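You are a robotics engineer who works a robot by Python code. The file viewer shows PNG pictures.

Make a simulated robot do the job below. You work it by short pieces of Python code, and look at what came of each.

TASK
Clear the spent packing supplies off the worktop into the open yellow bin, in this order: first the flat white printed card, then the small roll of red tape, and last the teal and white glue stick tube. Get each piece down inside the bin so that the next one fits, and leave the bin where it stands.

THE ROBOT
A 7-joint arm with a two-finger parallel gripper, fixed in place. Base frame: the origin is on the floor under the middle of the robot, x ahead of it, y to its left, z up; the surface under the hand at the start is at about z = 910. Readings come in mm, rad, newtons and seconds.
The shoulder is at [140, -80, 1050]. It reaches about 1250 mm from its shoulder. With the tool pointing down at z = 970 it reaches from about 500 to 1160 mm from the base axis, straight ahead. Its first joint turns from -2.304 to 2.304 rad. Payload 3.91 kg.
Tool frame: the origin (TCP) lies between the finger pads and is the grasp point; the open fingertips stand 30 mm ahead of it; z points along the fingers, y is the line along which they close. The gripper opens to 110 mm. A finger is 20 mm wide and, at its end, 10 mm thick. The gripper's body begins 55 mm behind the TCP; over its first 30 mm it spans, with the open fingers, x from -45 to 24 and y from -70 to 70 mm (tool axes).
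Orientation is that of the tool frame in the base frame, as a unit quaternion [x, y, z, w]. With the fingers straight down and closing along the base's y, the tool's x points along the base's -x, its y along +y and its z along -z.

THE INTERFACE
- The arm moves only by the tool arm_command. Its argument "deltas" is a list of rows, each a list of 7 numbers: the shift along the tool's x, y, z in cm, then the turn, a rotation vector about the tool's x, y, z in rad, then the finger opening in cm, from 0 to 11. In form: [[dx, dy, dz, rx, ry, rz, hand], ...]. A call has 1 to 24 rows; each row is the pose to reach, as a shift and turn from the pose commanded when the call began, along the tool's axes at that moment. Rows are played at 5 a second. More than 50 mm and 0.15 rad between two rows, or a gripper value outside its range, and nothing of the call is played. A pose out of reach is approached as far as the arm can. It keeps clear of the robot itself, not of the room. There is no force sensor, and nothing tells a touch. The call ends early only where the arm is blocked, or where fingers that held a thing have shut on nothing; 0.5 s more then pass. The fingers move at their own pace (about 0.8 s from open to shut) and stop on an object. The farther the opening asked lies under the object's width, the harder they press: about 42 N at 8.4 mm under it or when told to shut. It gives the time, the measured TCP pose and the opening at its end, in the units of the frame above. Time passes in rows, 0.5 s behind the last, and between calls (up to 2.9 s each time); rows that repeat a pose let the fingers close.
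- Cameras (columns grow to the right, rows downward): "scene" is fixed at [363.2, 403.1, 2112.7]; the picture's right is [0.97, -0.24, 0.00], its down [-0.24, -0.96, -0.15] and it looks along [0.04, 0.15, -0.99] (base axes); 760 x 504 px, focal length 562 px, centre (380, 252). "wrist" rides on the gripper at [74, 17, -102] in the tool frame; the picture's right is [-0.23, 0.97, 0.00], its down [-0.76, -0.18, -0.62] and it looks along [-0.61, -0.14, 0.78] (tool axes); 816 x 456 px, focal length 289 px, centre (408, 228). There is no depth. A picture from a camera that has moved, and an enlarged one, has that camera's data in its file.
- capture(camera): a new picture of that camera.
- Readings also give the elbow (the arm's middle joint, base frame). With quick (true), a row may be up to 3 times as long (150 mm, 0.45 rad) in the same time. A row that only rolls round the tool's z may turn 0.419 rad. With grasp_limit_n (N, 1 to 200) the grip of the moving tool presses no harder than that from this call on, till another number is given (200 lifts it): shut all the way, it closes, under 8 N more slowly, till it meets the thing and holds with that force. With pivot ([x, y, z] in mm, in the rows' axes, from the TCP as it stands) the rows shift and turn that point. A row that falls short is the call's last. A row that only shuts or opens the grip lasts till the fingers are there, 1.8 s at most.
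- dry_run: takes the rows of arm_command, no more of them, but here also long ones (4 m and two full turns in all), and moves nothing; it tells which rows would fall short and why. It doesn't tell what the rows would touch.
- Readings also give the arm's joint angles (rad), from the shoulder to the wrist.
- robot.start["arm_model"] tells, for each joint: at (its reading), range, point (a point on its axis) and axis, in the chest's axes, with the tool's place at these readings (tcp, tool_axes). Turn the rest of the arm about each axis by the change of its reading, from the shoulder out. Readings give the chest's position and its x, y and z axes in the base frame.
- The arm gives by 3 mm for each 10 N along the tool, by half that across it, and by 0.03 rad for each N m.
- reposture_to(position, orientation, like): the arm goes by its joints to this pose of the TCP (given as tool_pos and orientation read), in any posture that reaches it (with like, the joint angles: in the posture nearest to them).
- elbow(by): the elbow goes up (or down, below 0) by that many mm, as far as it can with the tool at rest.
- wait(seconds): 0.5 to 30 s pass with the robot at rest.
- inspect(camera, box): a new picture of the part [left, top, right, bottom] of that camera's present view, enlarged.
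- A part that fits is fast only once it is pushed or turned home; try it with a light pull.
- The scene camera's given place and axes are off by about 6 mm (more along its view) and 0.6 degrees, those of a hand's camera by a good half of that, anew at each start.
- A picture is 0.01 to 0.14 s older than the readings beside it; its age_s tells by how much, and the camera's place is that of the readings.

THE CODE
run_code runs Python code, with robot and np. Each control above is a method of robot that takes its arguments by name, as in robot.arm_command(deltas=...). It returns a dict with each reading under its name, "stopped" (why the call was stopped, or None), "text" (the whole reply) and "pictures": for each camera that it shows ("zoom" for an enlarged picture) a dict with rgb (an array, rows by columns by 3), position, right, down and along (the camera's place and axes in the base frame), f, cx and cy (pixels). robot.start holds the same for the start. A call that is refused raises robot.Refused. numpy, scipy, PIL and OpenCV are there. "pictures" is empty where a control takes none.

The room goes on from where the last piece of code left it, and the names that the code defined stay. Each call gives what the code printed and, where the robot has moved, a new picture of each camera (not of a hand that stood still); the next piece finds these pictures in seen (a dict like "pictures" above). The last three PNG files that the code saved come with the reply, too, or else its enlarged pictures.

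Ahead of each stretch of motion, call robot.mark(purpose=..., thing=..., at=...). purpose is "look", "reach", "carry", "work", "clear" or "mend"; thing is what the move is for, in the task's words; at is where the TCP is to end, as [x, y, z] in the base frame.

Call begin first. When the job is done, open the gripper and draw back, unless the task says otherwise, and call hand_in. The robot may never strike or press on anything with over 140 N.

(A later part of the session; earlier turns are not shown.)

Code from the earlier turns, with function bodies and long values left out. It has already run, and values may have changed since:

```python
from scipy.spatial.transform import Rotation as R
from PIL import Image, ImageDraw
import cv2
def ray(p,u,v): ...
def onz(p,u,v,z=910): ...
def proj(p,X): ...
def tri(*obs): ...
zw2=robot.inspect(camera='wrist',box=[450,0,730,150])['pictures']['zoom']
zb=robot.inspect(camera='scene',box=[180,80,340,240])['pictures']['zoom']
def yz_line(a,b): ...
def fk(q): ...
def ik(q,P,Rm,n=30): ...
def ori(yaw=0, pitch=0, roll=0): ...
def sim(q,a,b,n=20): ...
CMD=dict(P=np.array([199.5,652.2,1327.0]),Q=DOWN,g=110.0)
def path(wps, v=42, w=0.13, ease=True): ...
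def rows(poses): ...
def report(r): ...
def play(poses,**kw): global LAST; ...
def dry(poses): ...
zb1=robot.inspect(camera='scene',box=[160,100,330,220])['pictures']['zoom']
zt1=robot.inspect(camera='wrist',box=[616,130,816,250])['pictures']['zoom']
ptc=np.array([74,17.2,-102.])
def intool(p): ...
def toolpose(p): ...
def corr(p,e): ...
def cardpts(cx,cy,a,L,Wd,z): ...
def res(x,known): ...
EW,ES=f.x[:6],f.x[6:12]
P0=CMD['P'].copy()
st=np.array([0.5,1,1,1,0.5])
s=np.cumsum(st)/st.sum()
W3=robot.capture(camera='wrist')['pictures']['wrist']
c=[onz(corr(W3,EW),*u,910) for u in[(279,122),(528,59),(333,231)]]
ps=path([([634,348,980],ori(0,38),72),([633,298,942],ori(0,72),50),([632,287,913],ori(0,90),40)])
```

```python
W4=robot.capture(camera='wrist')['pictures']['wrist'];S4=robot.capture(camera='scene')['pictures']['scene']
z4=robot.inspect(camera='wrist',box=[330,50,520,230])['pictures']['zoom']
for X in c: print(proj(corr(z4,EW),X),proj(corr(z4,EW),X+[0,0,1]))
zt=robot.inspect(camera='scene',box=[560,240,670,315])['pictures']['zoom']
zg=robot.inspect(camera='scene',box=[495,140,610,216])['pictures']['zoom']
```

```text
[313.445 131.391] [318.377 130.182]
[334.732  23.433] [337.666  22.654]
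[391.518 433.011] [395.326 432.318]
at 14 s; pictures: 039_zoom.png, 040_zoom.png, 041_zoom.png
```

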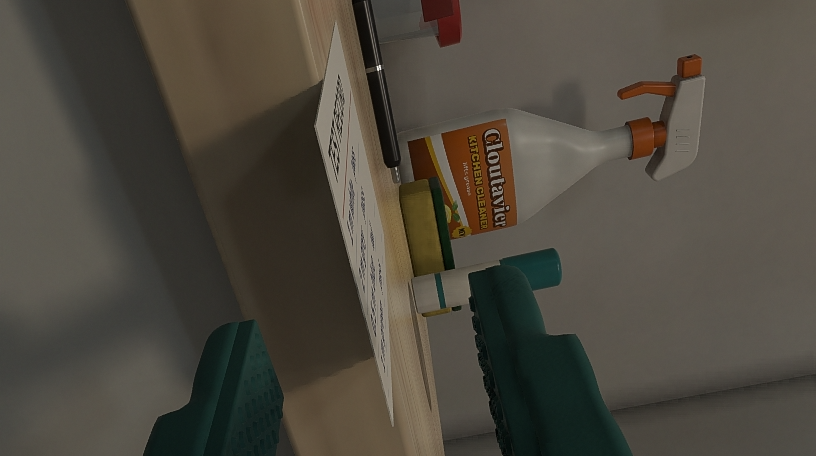

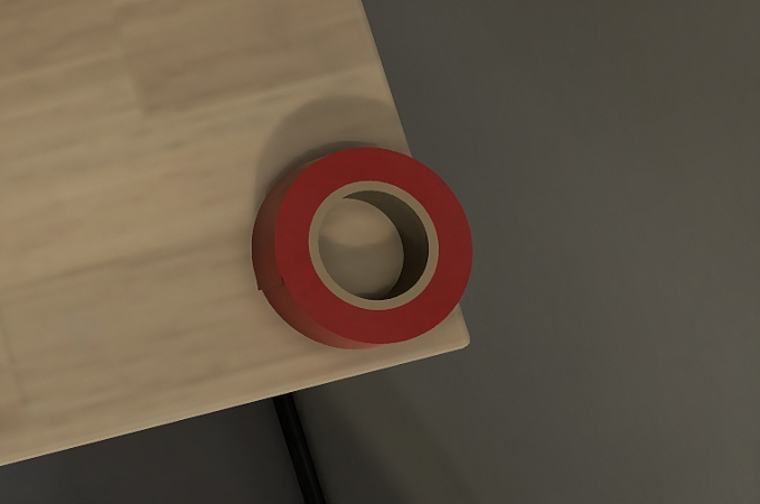

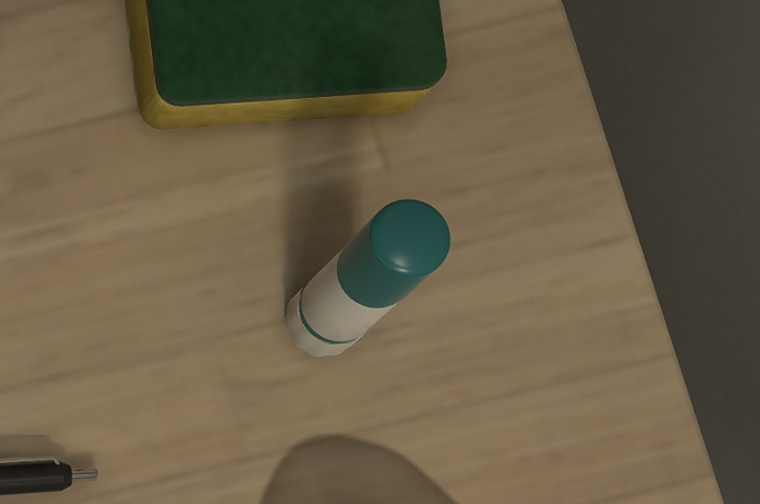

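```python
Q=ori(0,90)
ps=[(np.array([632.5,y,zz]),Q,g) for y,zz,g in[(298,912,34),(316,911,28),(333,910.5,22),(342,910.4,18),(342,910.4,0)]]
r=play(ps,grasp_limit_n=25)
z5=robot.inspect(camera='wrist',box=[330,100,520,300])['pictures']['zoom']
```

```text
t 16.2 pos [631.6, 341.9, 910.4] err [-0.9 -0.1  0. ] rot err [ 0.003 -0.001  0.007] open 1.9 stopped None
  q [0.328, 1.093, 0.869, 2.189, 1.74, 0.831, -1.644] elbow [616.8, -206.4, 1272.8]
at 16 s; pictures: scene, wrist, 043_zoom.png
```

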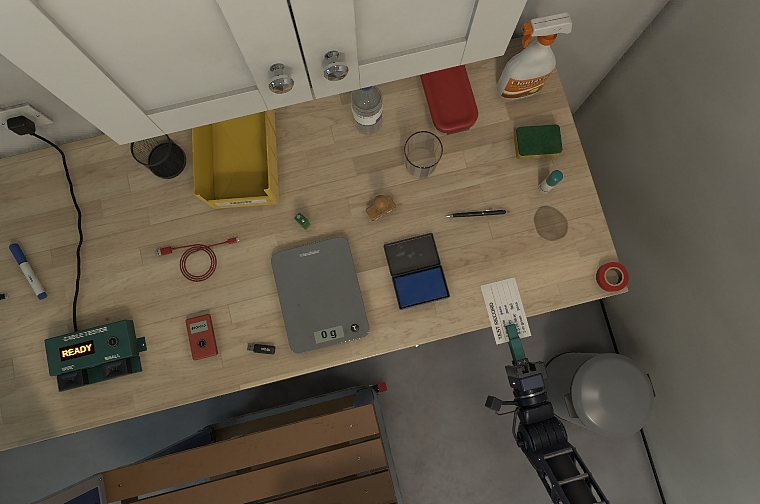

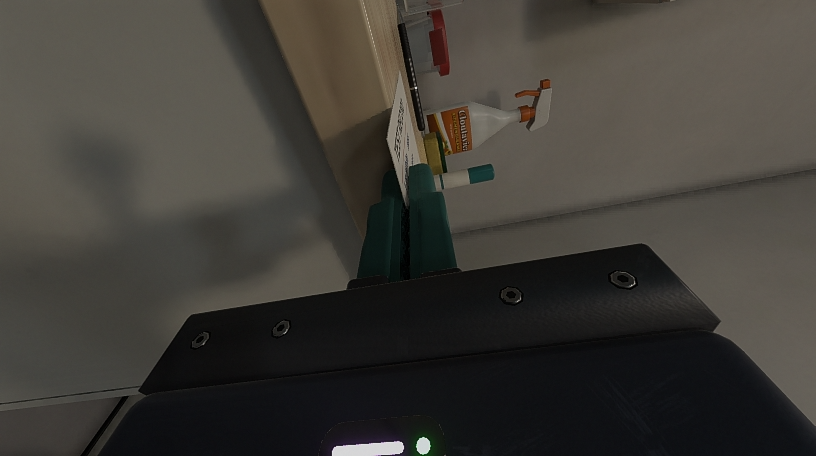

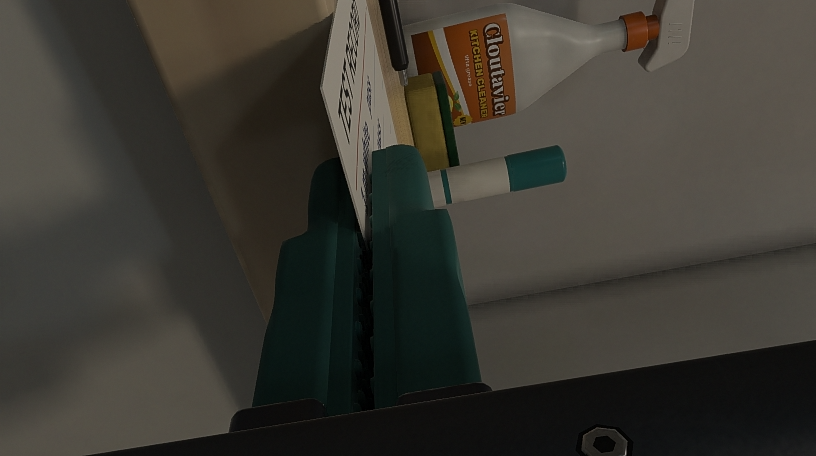

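```python
cb=corr(zb1,ES);cw2=corr(zw2,EW)
print('top front right',tri((cb,480,376),(cw2,104,217)))
print('flange in',tri((cb,459,377),(cw2,103,191)))
print('lip right',tri((cb,478,404),(cw2,82,165)))
for n,uv,z in [('bl',(250,457),910),('br',(524,435),910),('floor l',(240,102),913),('floor l2',(249,415),913)]: print(n,onz(cb,*uv,z))
for z in(1020,1030,1035):
    print(z,[onz(cb,*uv,z) for uv in[(167,399),(481,376),(189,398),(459,377),(159,120),(467,46)]],onz(cw2,670,180,z),onz(cw2,104,217,z))
for z in(960,970,980): print(z,onz(cb,226,421,z),onz(cb,478,404,z),onz(cw2,82,165,z))
print(onz(cw2,497,131,913))
print('cab',yz_line((corr(zb,ES),405,95),(cw2,816,80)))
print('pot',[onz(corr(S4,ES),*uv,z) for uv,z in[((166,160),910),((150,141),1010)]])
zb2=robot.inspect(camera='scene',box=[180,150,300,220])['pictures']['zoom']
a=zb2['rgb'].astype(float);Image.fromarray(np.clip(255*(a/170)**0.9,0,255).astype('uint8')).save('bin.png')
a=zw2['rgb'].astype(float);Image.fromarray(np.clip(255*(a/110)**0.8,0,255).astype('uint8')).save('bin2.png')
```

```text
top front right (array([ 217.101,  742.983, 1039.641]), [0.2, 0.2])
flange in (array([ 207.449,  743.688, 1040.956]), [0.6, 0.6])
lip right (array([205.927, 745.26 , 987.655]), [0.4, 0.4])
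bl [ 73.905 770.196 910.   ]
br [215.006 747.116 910.   ]
floor l [107.52  960.654 913.   ]
floor l2 [ 78.528 791.421 913.   ]
1020 [array([  67.611,  773.995, 1020.   ]), array([ 214.837,  748.853, 1020.   ]), array([  77.86 ,  771.941, 1020.   ]), array([ 204.575,  750.909, 1020.   ]), array([  90.427,  911.53 , 1020.   ]), array([ 243.176,  912.231, 1020.   ])] [ 261.662  981.051 1020.   ] [ 221.789  746.997 1020.   ]
1030 [array([  70.318,  770.61 , 1030.   ]), array([ 216.191,  745.699, 1030.   ]), array([  80.472,  768.575, 1030.   ]), array([ 206.024,  747.736, 1030.   ]), array([  92.924,  906.883, 1030.   ]), array([ 244.271,  907.578, 1030.   ])] [ 258.332  973.347 1030.   ] [ 219.441  745.058 1030.   ]
1035 [array([  71.671,  768.918, 1035.   ]), array([ 216.869,  744.122, 1035.   ]), array([  81.778,  766.892, 1035.   ]), array([ 206.748,  746.15 , 1035.   ]), array([  94.173,  904.56 , 1035.   ]), array([ 244.818,  905.251, 1035.   ])] [ 256.667  969.495 1035.   ] [ 218.267  744.088 1035.   ]
960 [ 77.894 776.013 960.   ] [202.196 754.013 960.   ] [210.782 749.745 960.   ]
970 [ 80.369 772.787 970.   ] [203.59  750.979 970.   ] [208.972 747.996 970.   ]
980 [ 82.845 769.562 980.   ] [204.984 747.945 980.   ] [207.162 746.248 980.   ]
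[252.439 968.52  913.   ]
cab (array([ 276.558,  785.959, 1292.274]), array([ 162.622,  785.959, 1292.274]))
pot [array([ -7.905, 905.012, 910.   ]), array([  -1.42 ,  911.068, 1010.   ])]
at 16 s; pictures: bin.png, bin2.png
```

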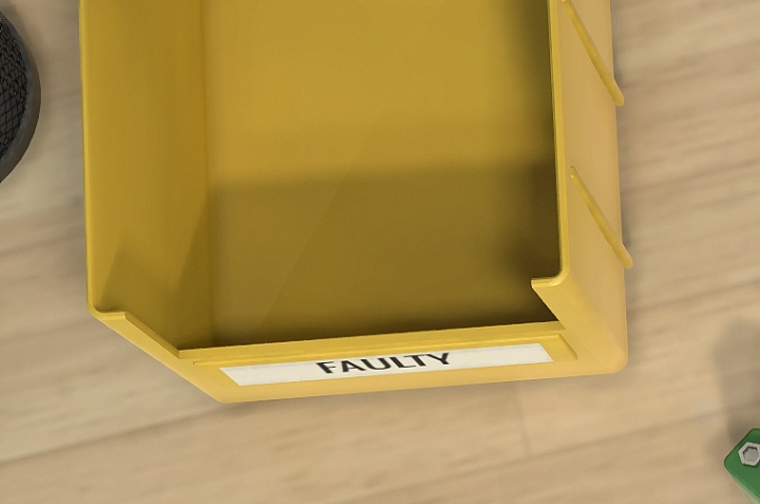

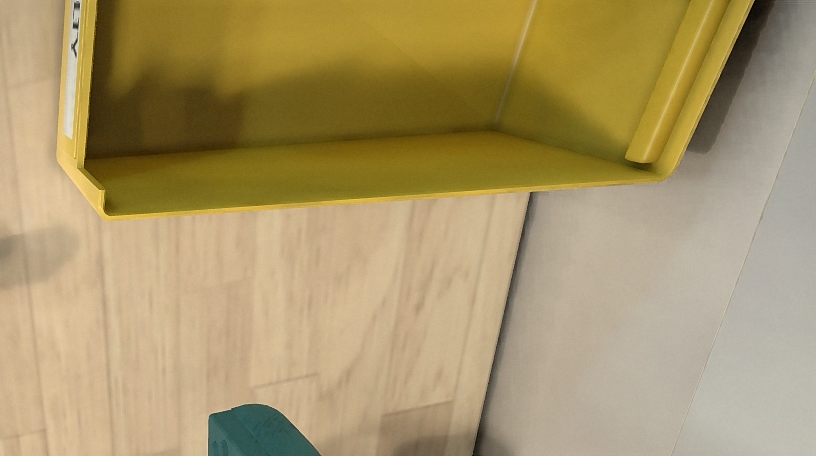

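```python
zh=robot.inspect(camera='scene',box=[440,315,620,455])['pictures']['zoom']
TP,TQ=toolpose(robot.capture(camera='wrist')['pictures']['wrist'])
im=Image.fromarray(np.clip(255*(zh['rgb']/130.)**0.7,0,255).astype('uint8')).resize((1520,1008),Image.LANCZOS);d=ImageDraw.Draw(im)
ch=corr(zh,ES)
for x in range(-60,121,20):
    for zz in range(-160,41,20):
        u=proj(ch,TP+TQ.apply([x,17,zz]))*2;d.ellipse([u[0]-2,u[1]-2,u[0]+2,u[1]+2],fill='red')
        if x==120:d.text(tuple(u-[34,0]),str(zz),fill='yellow')
        if zz==40:d.text(tuple(u-[0,16]),str(x),fill='blue')
u=proj(ch,TP+TQ.apply(ptc))*2;d.ellipse([u[0]-4,u[1]-4,u[0]+4,u[1]+4],fill='lime')
im.save('hand.png')
for uv in[(643,243),(190,314)]:print(onz(corr(intool(W4),EW),*uv,-55))
```

```text
[ 23.082  54.435 -55.   ]
[ 23.193 -54.277 -55.   ]
at 16 s; pictures: hand.png
```

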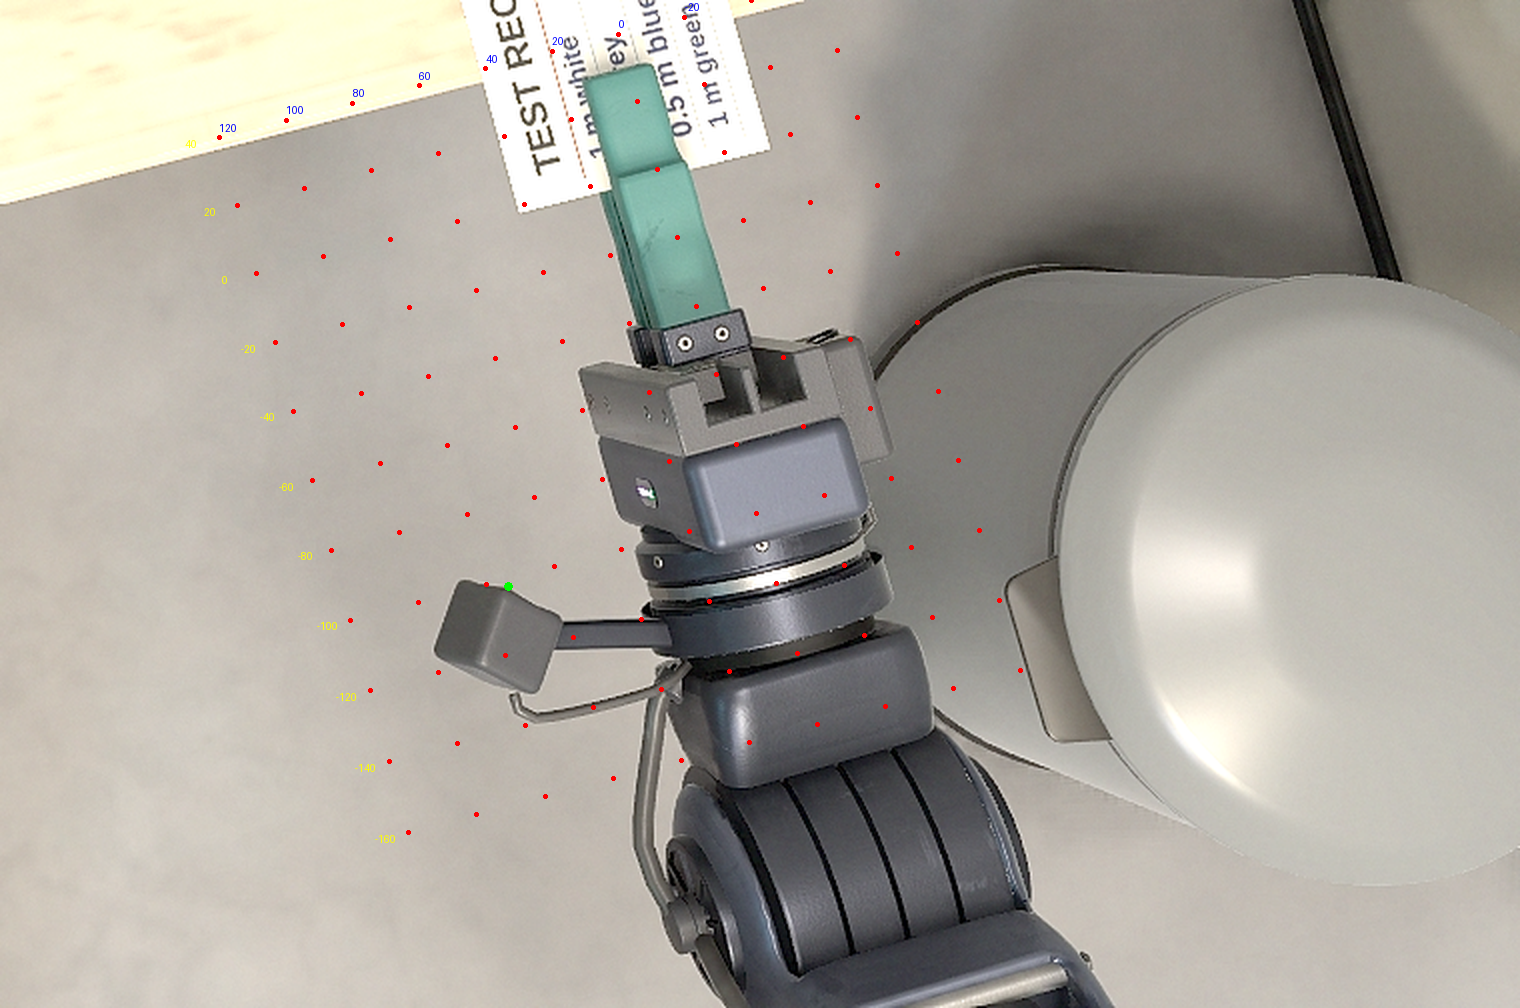

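```python
BY=-9.7;B0=np.array([145.0,756.0,0])
def B(s,t,z):
    return B0+R.from_euler('z',BY,degrees=True).apply([t,s,z])
ps=path([([630,342,955],ori(0,90),0),([540,400,1060],ori(-1,82),0),([280,530,1105],ori(-6,69),0),(B(-115,0,1092),ori(BY,60),0)])
dry(ps)
print(robot.dry_run(deltas=rows(ps+[(B(12,0,1060),ori(BY,52),0),(B(110,0,1004),ori(BY,45),0)]))['text'])
robot.mark(purpose='carry',thing='flat white printed card',at=[float(x) for x in B(110,0,1004)])
r=play(ps)
```

```text
18 rows: every row is in reach
every row is in reach
t 25.2 pos [124.1, 641.7, 1087.4] err [-1.524 -0.944 -4.6  ] rot err [-0.     0.002  0.002] open 1.9 stopped None
  q [-0.579, 1.161, 1.623, 2.173, 0.866, -1.265, 0.042] elbow [530.0, 229.0, 1268.5]
at 25 s; pictures: scene, wrist
```

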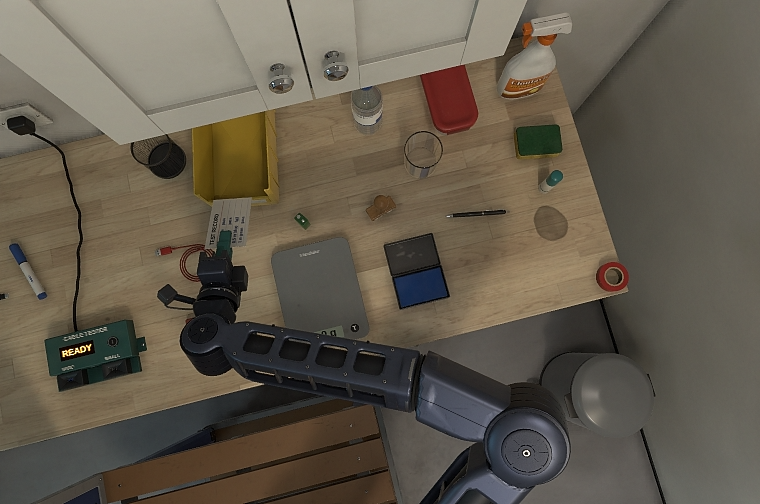

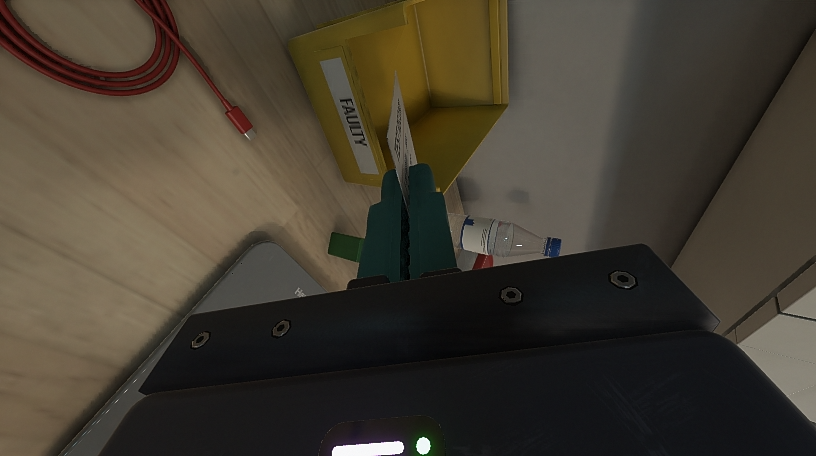

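```python
W6=robot.capture(camera='wrist')['pictures']['wrist'];TP,TQ=toolpose(W6);print(TP,TP-CMD['P'],(TQ*CMD['Q'].inv()).as_rotvec())
z6=robot.inspect(camera='wrist',box=[230,0,590,200])['pictures']['zoom']
def overlay(p,e,name,extra=(),gain=130.):
    im=Image.fromarray(np.clip(255*(p['rgb']/gain)**0.8,0,255).astype('uint8'));im=im.resize((im.width*2,im.height*2),Image.LANCZOS);d=ImageDraw.Draw(im);pc=corr(p,e)
    L=[[B(0,-63,1040),B(0,-73.5,1040),B(226,-73.5,1040),B(226,73.5,1040),B(0,73.5,1040),B(0,63,1040),B(0,63,987),B(0,-63,987),B(0,-63,1040)],[B(2,-71.5,910),B(2,71.5,910)],[B(4,-69,913),B(222,-69,913),B(222,69,913),B(4,69,913)],*extra]
    for l in L:
        for a,b in zip(l,l[1:]):
            if min((a-pc['position'])@pc['along'],(b-pc['position'])@pc['along'])>5:d.line([tuple(proj(pc,a)*2),tuple(proj(pc,b)*2)],fill='blue')
    im.save(name)
overlay(z6,EW,'ov.png')
print('cab',yz_line((corr(zb,ES),405,95),(corr(W6,EW),816,258)))
```

```text
[ 124.683  640.282 1087.359] [-0.941 -2.362 -4.641] [-0.002  0.     0.004]
cab (array([ 276.426,  786.54 , 1291.027]), array([ 281.228,  786.54 , 1291.027]))
at 25 s; pictures: ov.png
```

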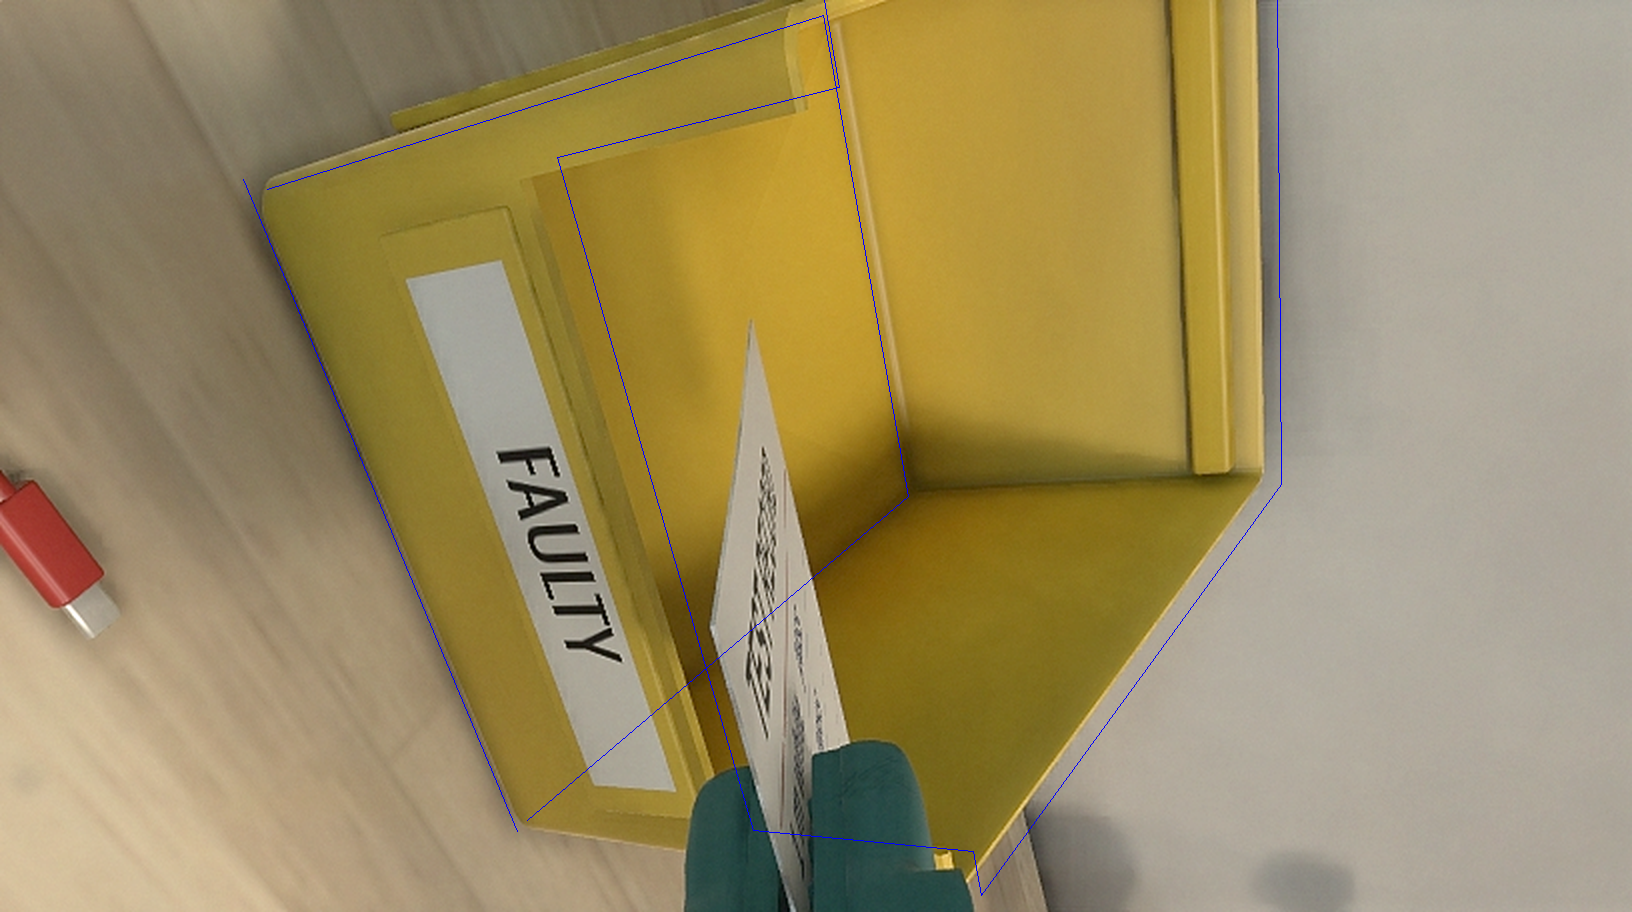

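```python
CMD['P']=np.array([124.4,641.0,1087.4])
ps=path([(B(12,0,1056),ori(BY,54),0),(B(108,0,996),ori(BY,50),0)],v=36)
dry(ps)
r=play(ps)
```

```text
9 rows: every row is in reach
t 27.4 pos [164.5, 862.2, 996.0] err [ 1.303 -0.256  0.   ] rot err [-0.002 -0.003 -0.   ] open 1.9 stopped None
  q [-0.819, 1.316, 1.443, 1.59, 0.997, -1.04, -0.309] elbow [466.9, 334.7, 1180.6]
at 27 s; pictures: scene, wrist
```

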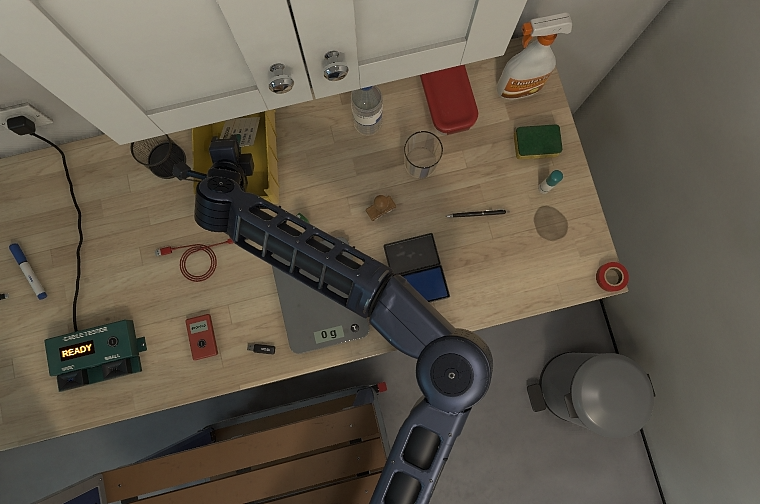

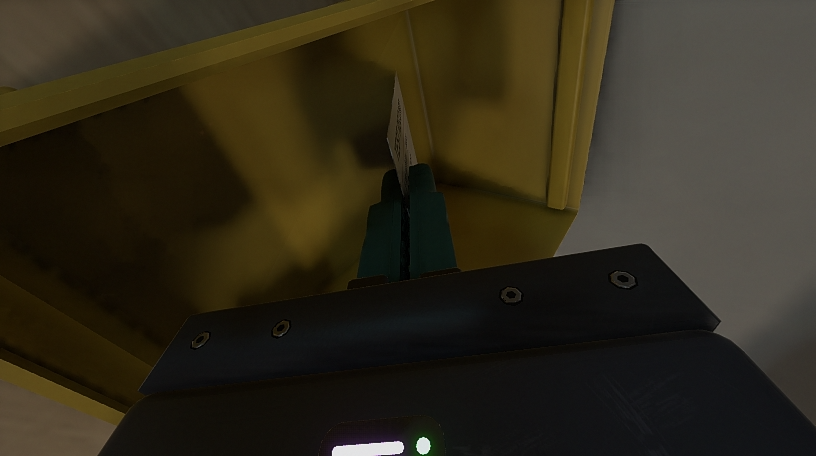

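```python
Q=CMD['Q'];P=CMD['P'].copy();ax=Q.apply([0,0,1])
robot.mark(purpose='clear',thing='flat white printed card',at=[float(x) for x in P-ax*100+[0,0,8]])
ps=[(P,Q,80)]+[(P-ax*d+[0,0,u],Q,80) for d,u in[(10,0),(25,0),(45,0),(75,4),(100,8)]]
r=play(ps)
```

```text
t 29.7 pos [148.5, 790.4, 1068.3] err [-1.79   3.453  0.021] rot err [ 0.002 -0.003 -0.   ] open 80.6 stopped None
  q [-0.735, 1.216, 1.531, 1.763, 1.068, -1.126, -0.257] elbow [485.6, 294.3, 1235.2]
at 30 s; pictures: scene, wrist
```

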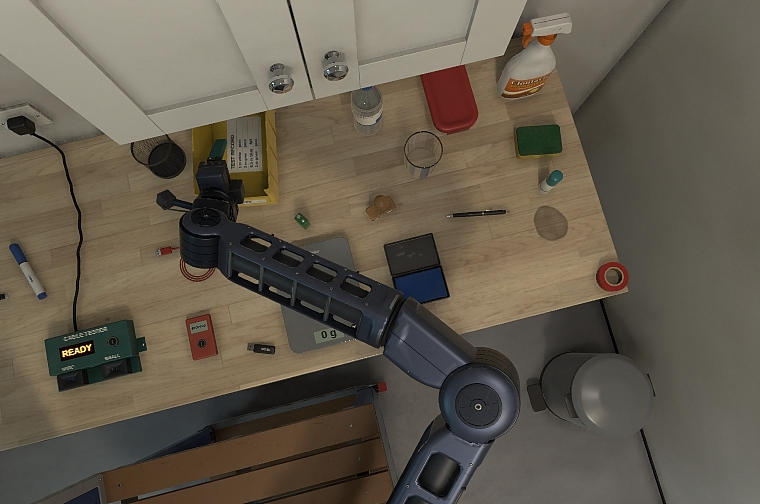

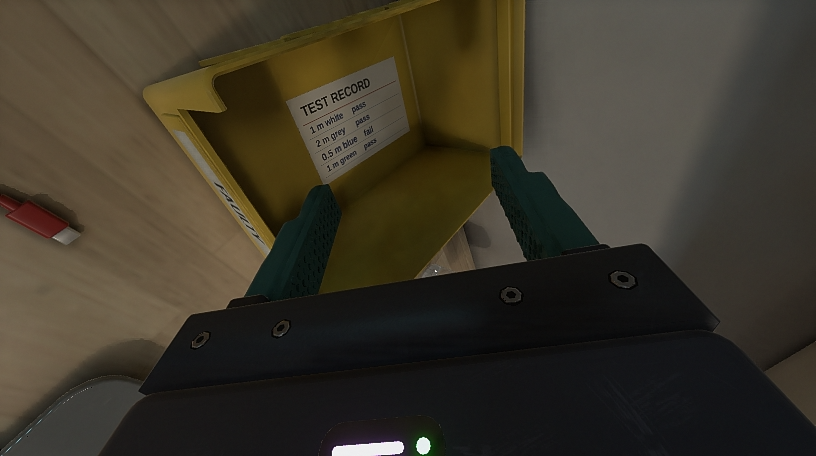

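```python
W7=robot.capture(camera='wrist')['pictures']['wrist'];TP,TQ=toolpose(W7);print(TP-CMD['P'],(TQ*CMD['Q'].inv()).as_rotvec())
def toB(X):
    v=R.from_euler('z',-BY,degrees=True).apply(np.array(X)-B0);return np.array([v[1],v[0],v[2]])
for zz in(911,913,915):
    cc=[onz(corr(W7,EW),*u,zz) for u in[(286,101),(393,57),(410,131)]];print(zz,[toB(x) for x in cc],np.linalg.norm(cc[0]-cc[1]),np.linalg.norm(cc[2]-cc[1]))
ct=corr(zt,ES)
print('tape top',onz(ct,374,245,929),'bottom',onz(ct,350,251,910),'dia',np.linalg.norm(onz(ct,275,245,929)-onz(ct,473,245,929)))
def circ(P):
    P=np.array(P)[:,:2];x=np.linalg.lstsq(np.c_[2*P,np.ones(len(P))],(P**2).sum(1),rcond=None)[0];return x[:2],np.sqrt(x[2]+x[0]**2+x[1]**2)
print(circ([onz(corr(zt1,EW),*u,929) for u in[(816,107),(700,158),(578,246),(532,310),(524,360),(560,398),(620,404),(720,384),(816,349)]]))
TAPE=onz(ct,374,245,929)
QT=ori(-40,30,-90);fw=R.from_euler('z',-40,degrees=True).apply([0,1,0])
GT=np.array([TAPE[0],TAPE[1],944.0])-fw*9
ps=path([(B(-35,0,1118),ori(BY,49,-5),82),([480,520,1130],ori(-25,38,-52),85),(GT-fw*22+[0,0,65],QT,85)])
dry(ps)
QB=ori(BY,30,-90)
print(robot.dry_run(deltas=rows(ps[::2]+[(GT,QT,85),(GT+[0,0,90],QT,0),(B(-90,20,1060),QB,0),(B(30,0,1035),QB,0),(B(172,0,948),QB,0)]))['text'])
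overlay(W7,EW,'ov.png')
```

```text
[-1.229  5.305 -0.615] [ 0.    -0.005  0.001]
911 [array([ 82.849, -35.478, 911.   ]), array([209.106, -33.335, 911.   ]), array([209.374,  43.507, 911.   ])] 126.2750742943685 76.84289265129264
913 [array([ 81.877, -35.821, 913.   ]), array([207.049, -33.697, 913.   ]), array([207.315,  42.485, 913.   ])] 125.19009727561124 76.18264538517639
915 [array([ 80.905, -36.165, 915.   ]), array([204.992, -34.059, 915.   ]), array([205.256,  41.463, 915.   ])] 124.105120256854 75.52239811906013
tape top [868.406 416.902 929.   ] bottom [868.563 417.098 910.   ] dia 61.95464783624569
(array([866.167, 418.085]), np.float64(30.70766499377302))
24 rows: every row is in reach
every row is in reach
at 30 s; pictures: scene, wrist, ov.png
```

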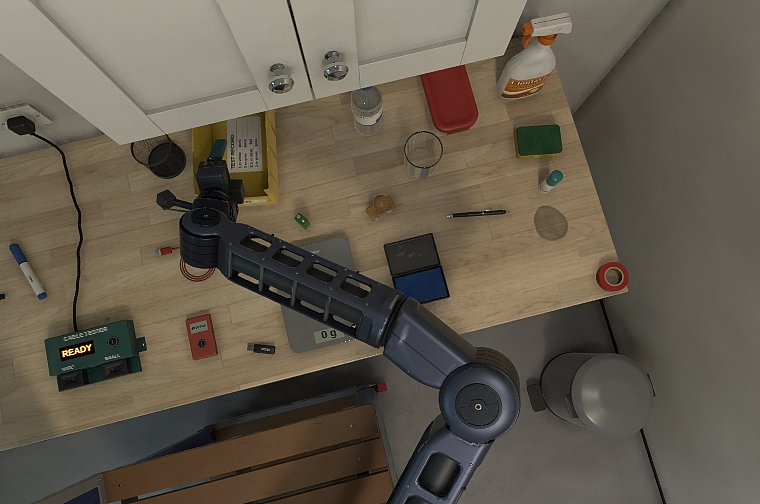

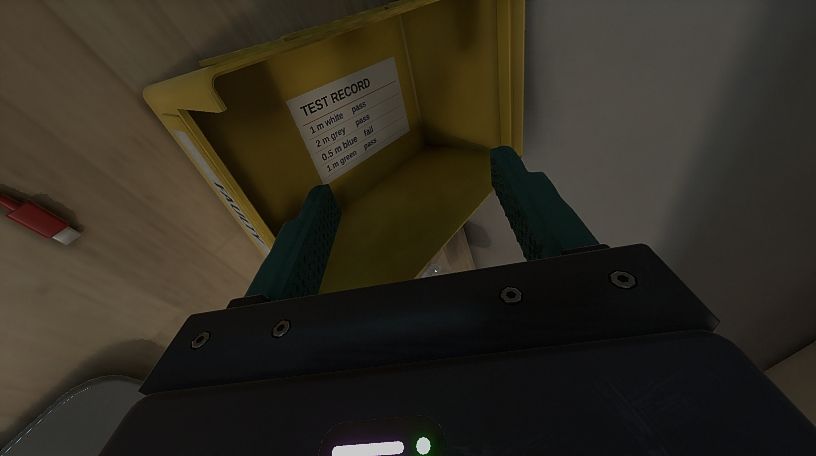

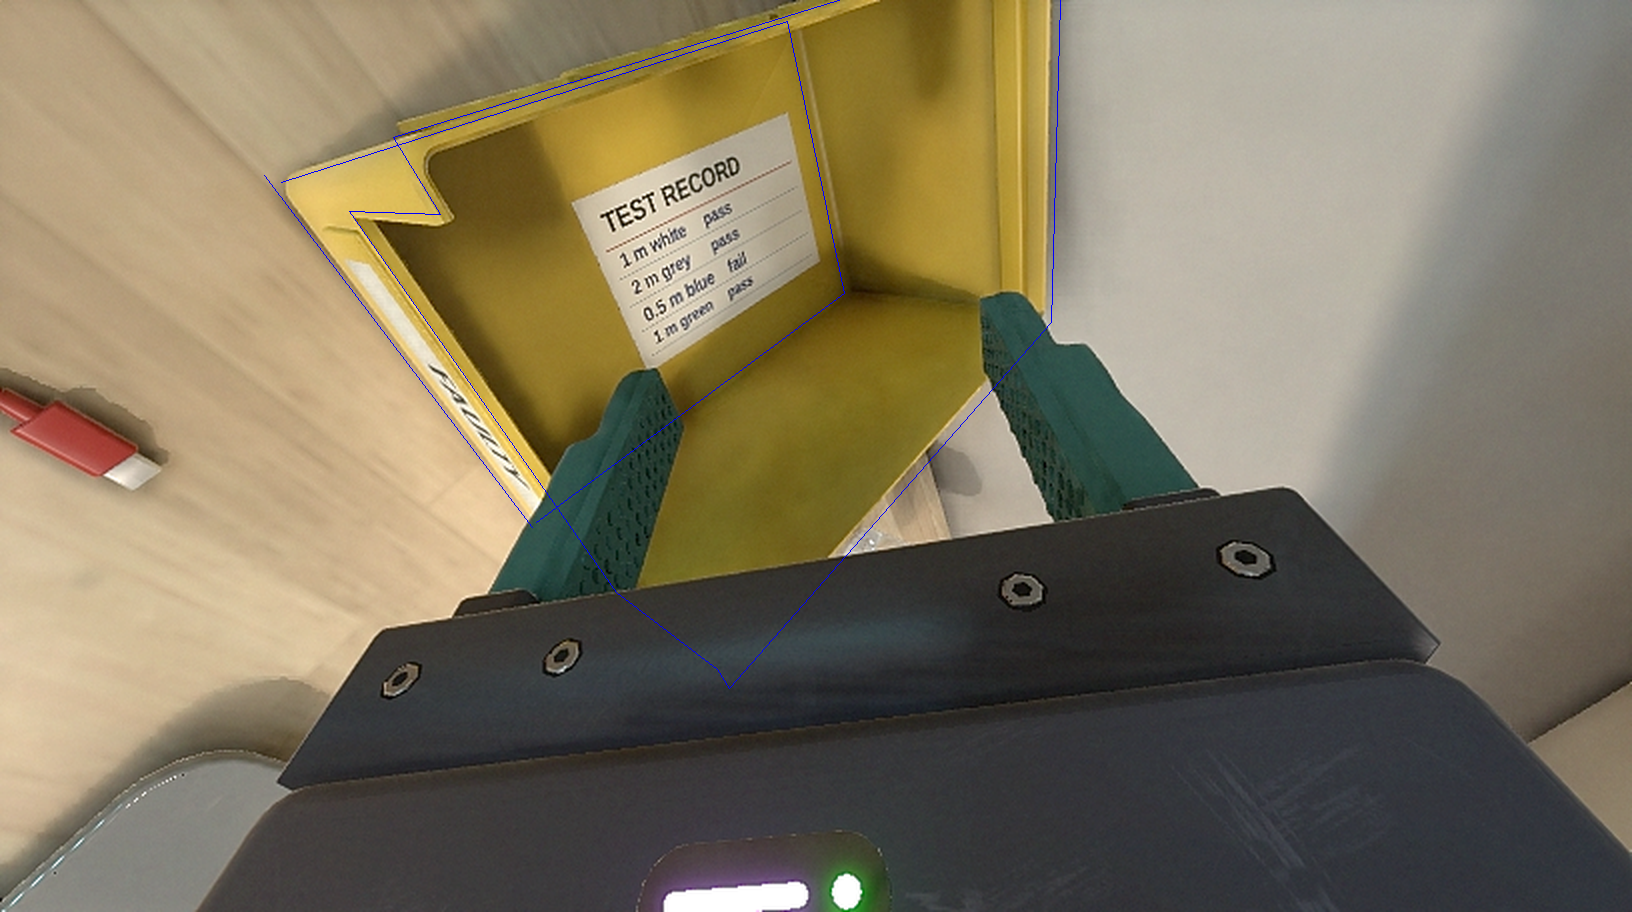

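```python
CMD['P']=CMD['P']+[-0.7,2.2,0]
ps=path([(B(-35,0,1118),ori(BY,49,-5),82),([480,520,1130],ori(-25,38,-52),85),(GT-fw*18+[0,0,55],QT,85)],v=44)
dry(ps)
robot.mark(purpose='reach',thing='small roll of red tape',at=[float(x) for x in GT])
r=play(ps)
W8=robot.capture(camera='wrist')['pictures']['wrist'];TP,TQ=toolpose(W8);print(TP-CMD['P'],(TQ*CMD['Q'].inv()).as_rotvec())
z8=robot.inspect(camera='wrist',box=[280,130,560,290])['pictures']['zoom']
def ring(c,rad,z):return [np.array([c[0]+rad*np.cos(a),c[1]+rad*np.sin(a),z]) for a in np.linspace(0,2*np.pi,41)]
overlay(z8,EW,'ov.png',[ring(TAPE,31,929),ring(TAPE,31,910)])
```

```text
23 rows: every row is in reach
t 34.9 pos [852.1, 397.5, 1002.0] err [1.049 1.281 3.   ] rot err [-0.002 -0.003  0.008] open 83.4 stopped None
  q [0.232, 1.525, 1.763, 1.655, 1.354, -1.312, 0.562] elbow [675.1, -161.8, 1082.1]
[2.121 0.12  1.465] [-0.003 -0.004  0.006]
at 35 s; pictures: scene, wrist, ov.png
```

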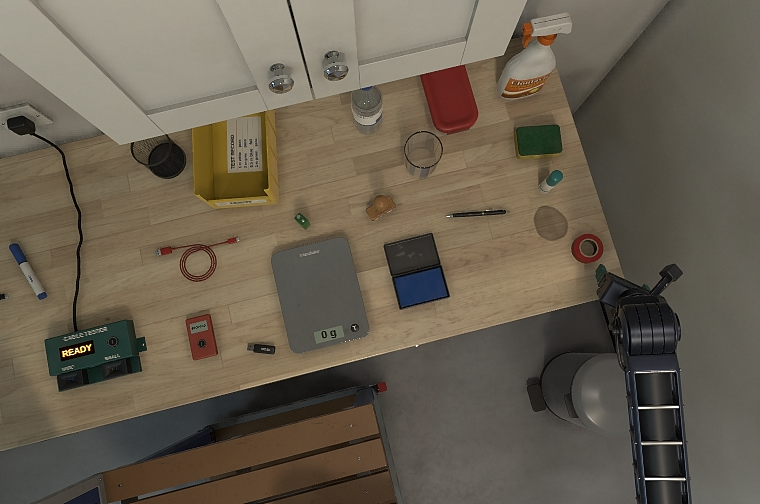

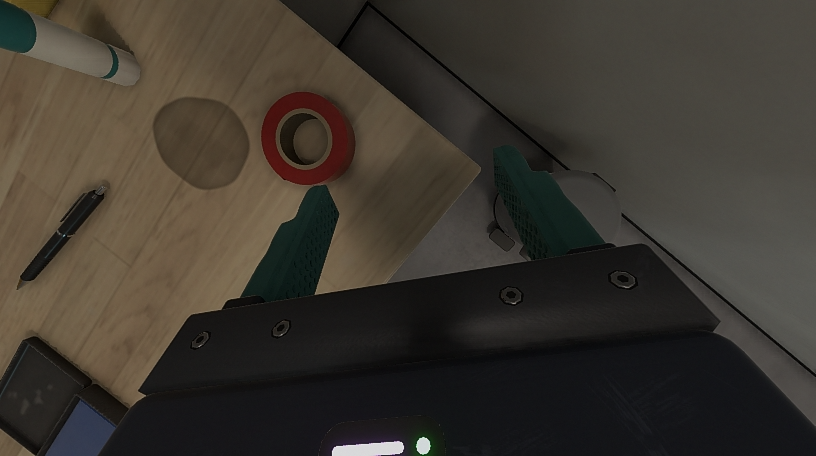

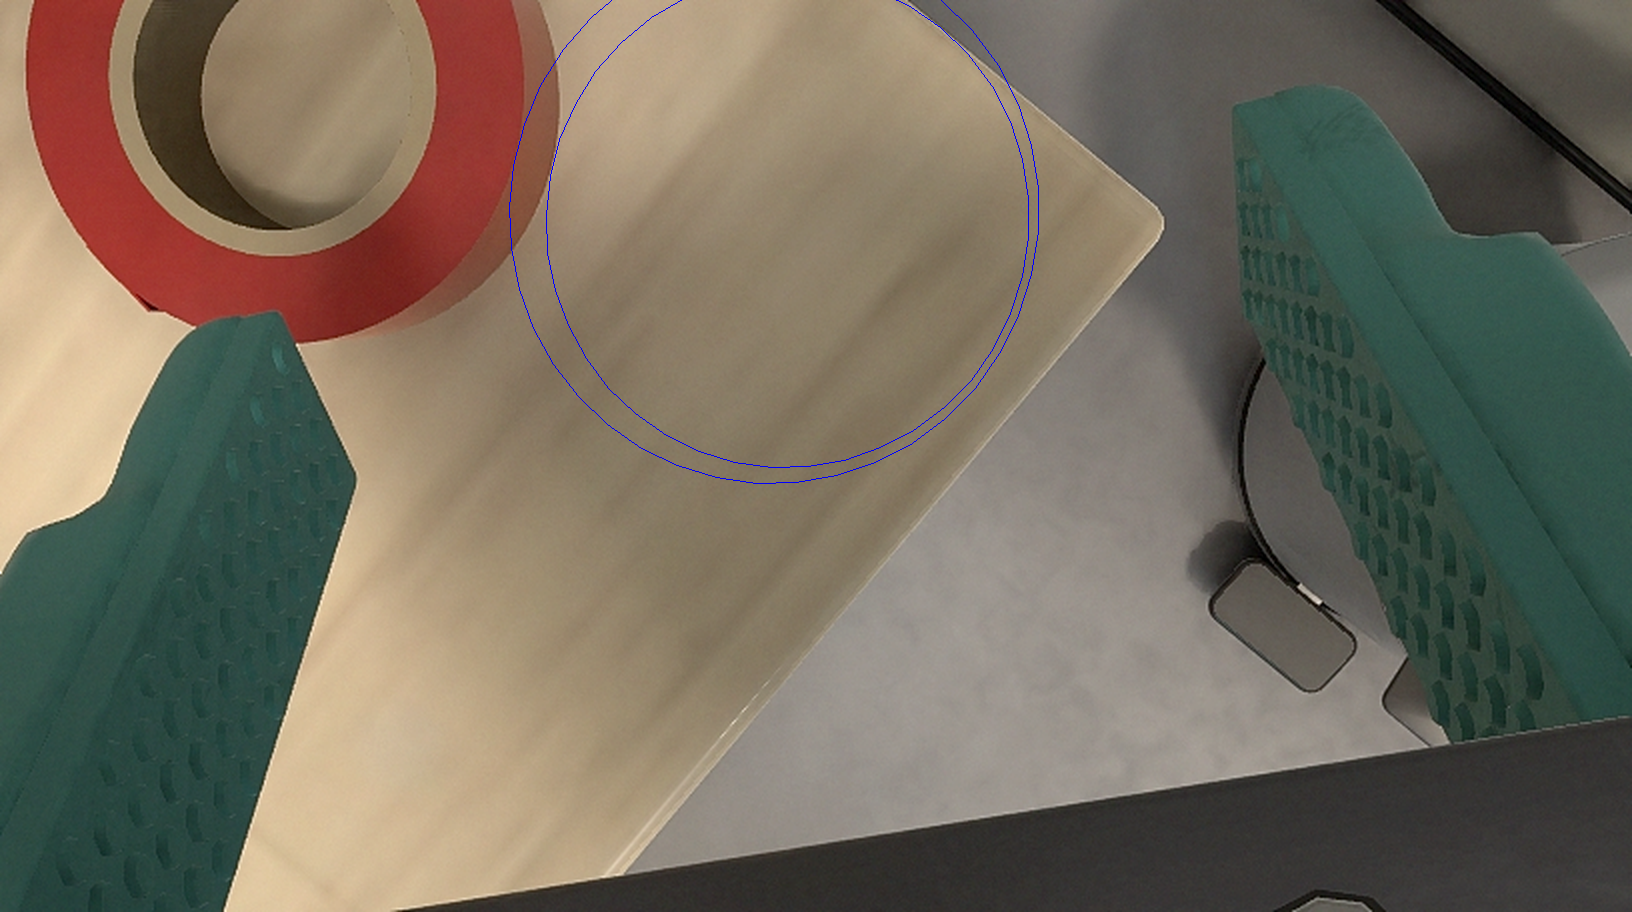

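```python
def find_tape(zt_=929):
    p=robot.capture(camera='wrist')['pictures']['wrist'];return p
W8=robot.capture(camera='wrist')['pictures']['wrist'];S8=robot.capture(camera='scene')['pictures']['scene']
z8=robot.inspect(camera='wrist',box=[200,75,420,200])['pictures']['zoom']
c_,r_=circ([onz(corr(W8,EW),*u,929) for u in[(261.5,140),(303,92),(347.5,143),(308,185),(274,103),(335,108)]]);print(c_,r_)
print(onz(corr(S8,ES),589,247.5,929))
overlay(z8,EW,'ov.png',[ring(c_,31,929),ring(c_,31,910),ring(c_,17.3,929),ring(c_,17.3,910)])
df=np.abs(cv2.GaussianBlur(S8['rgb'].astype(float),(0,0),1)-cv2.GaussianBlur(S4['rgb'].astype(float),(0,0),1))
Image.fromarray(np.clip(df*5,0,255).astype('uint8')).save('diff.png')
```

```text
[837.121 486.989] 30.643531028017016
[835.569 488.809 929.   ]
at 35 s; pictures: ov.png, diff.png
```

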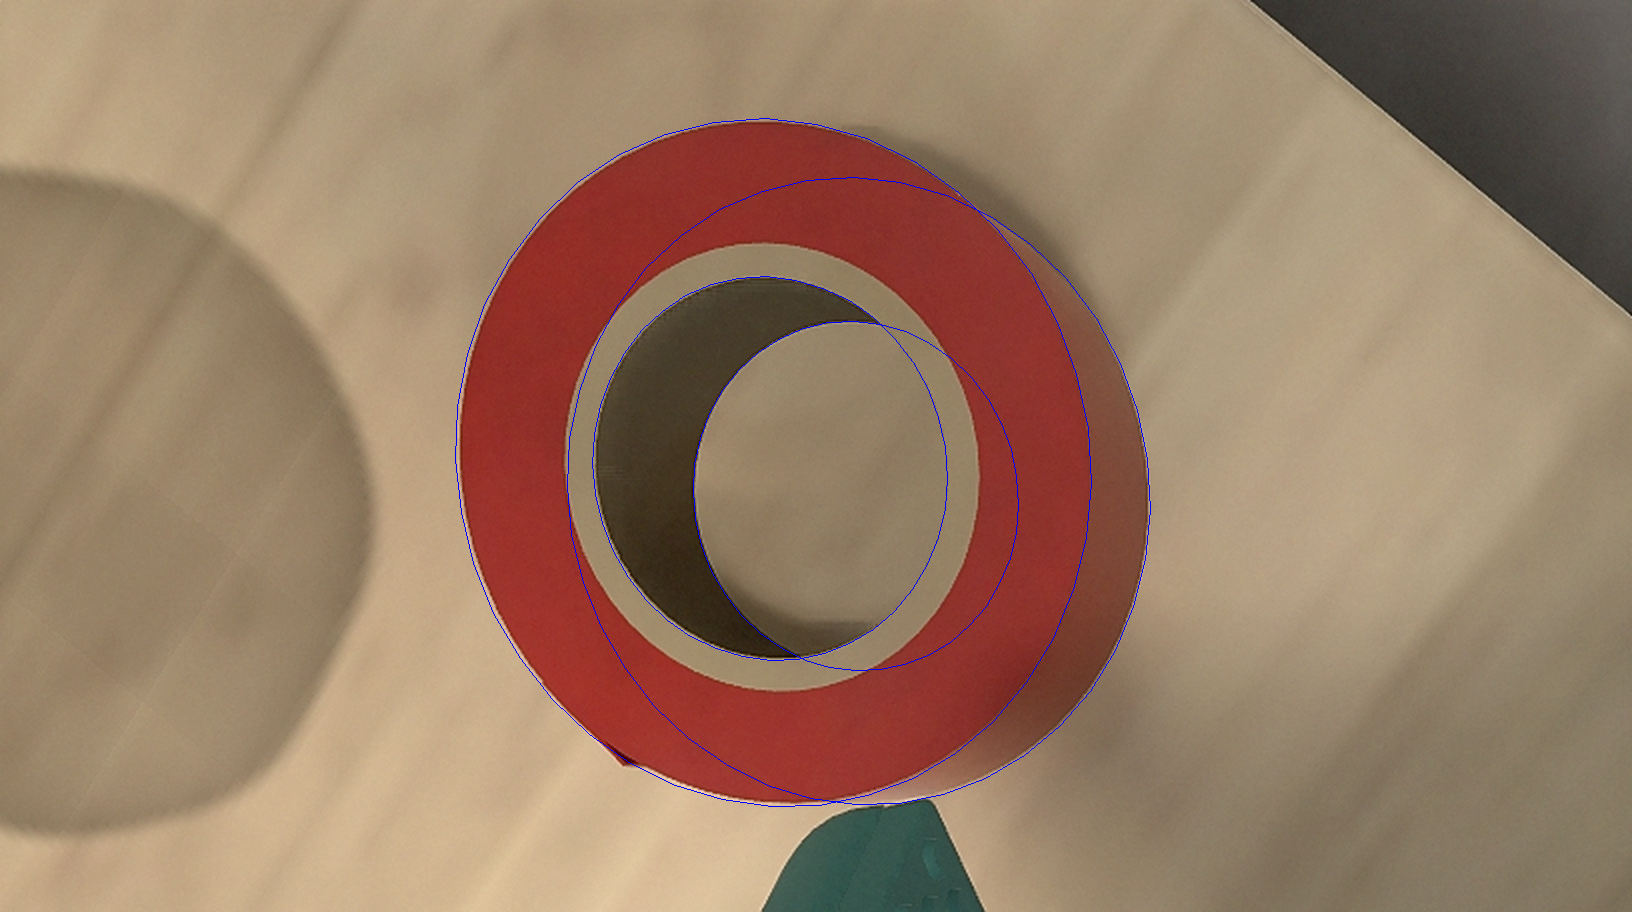

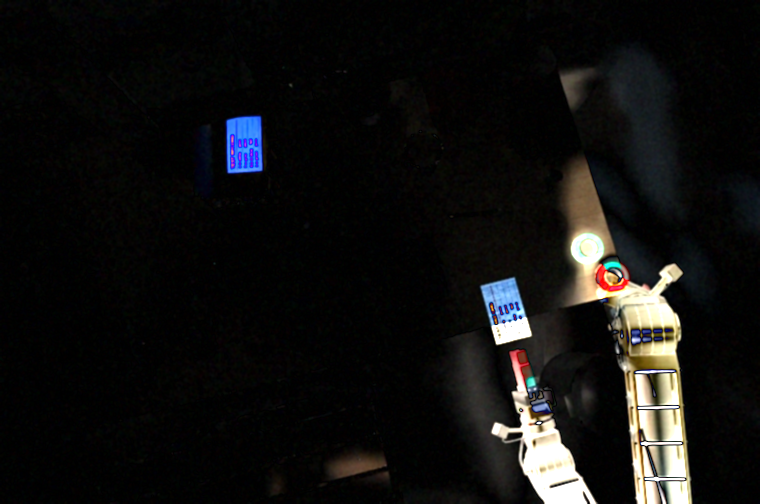

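```python
CMD['P']=CMD['P']+[1.6,0.6,1.8];CMD['Q']=R.from_rotvec([-0.001,-0.003,0.003])*CMD['Q']
TAPE=np.array([837.0,487.2,929]);GT=np.array([TAPE[0],TAPE[1],944.5])-fw*9
robot.mark(purpose='reach',thing='small roll of red tape',at=[float(x) for x in GT])
ps=path([(GT-fw*5+[0,0,36],QT,86),(GT,QT,86)],v=24)
r=play(ps)
W9=robot.capture(camera='wrist')['pictures']['wrist'];TP,TQ=toolpose(W9);print(TP-CMD['P'],(TQ*CMD['Q'].inv()).as_rotvec())
z9=robot.inspect(camera='wrist',box=[260,110,560,280])['pictures']['zoom']
overlay(z9,EW,'ov.png',[ring(TAPE,31,929),ring(TAPE,31,910)])
```

```text
t 37.1 pos [831.6, 478.5, 945.9] err [ 0.385 -1.806  1.4  ] rot err [-0.001 -0.004 -0.001] open 86.5 stopped None
  q [0.099, 1.559, 1.695, 1.593, 1.271, -1.272, 0.651] elbow [682.7, -90.7, 1063.1]
[ 0.597 -0.741  2.155] [-0.002 -0.005  0.001]
at 37 s; pictures: scene, wrist, ov.png
```

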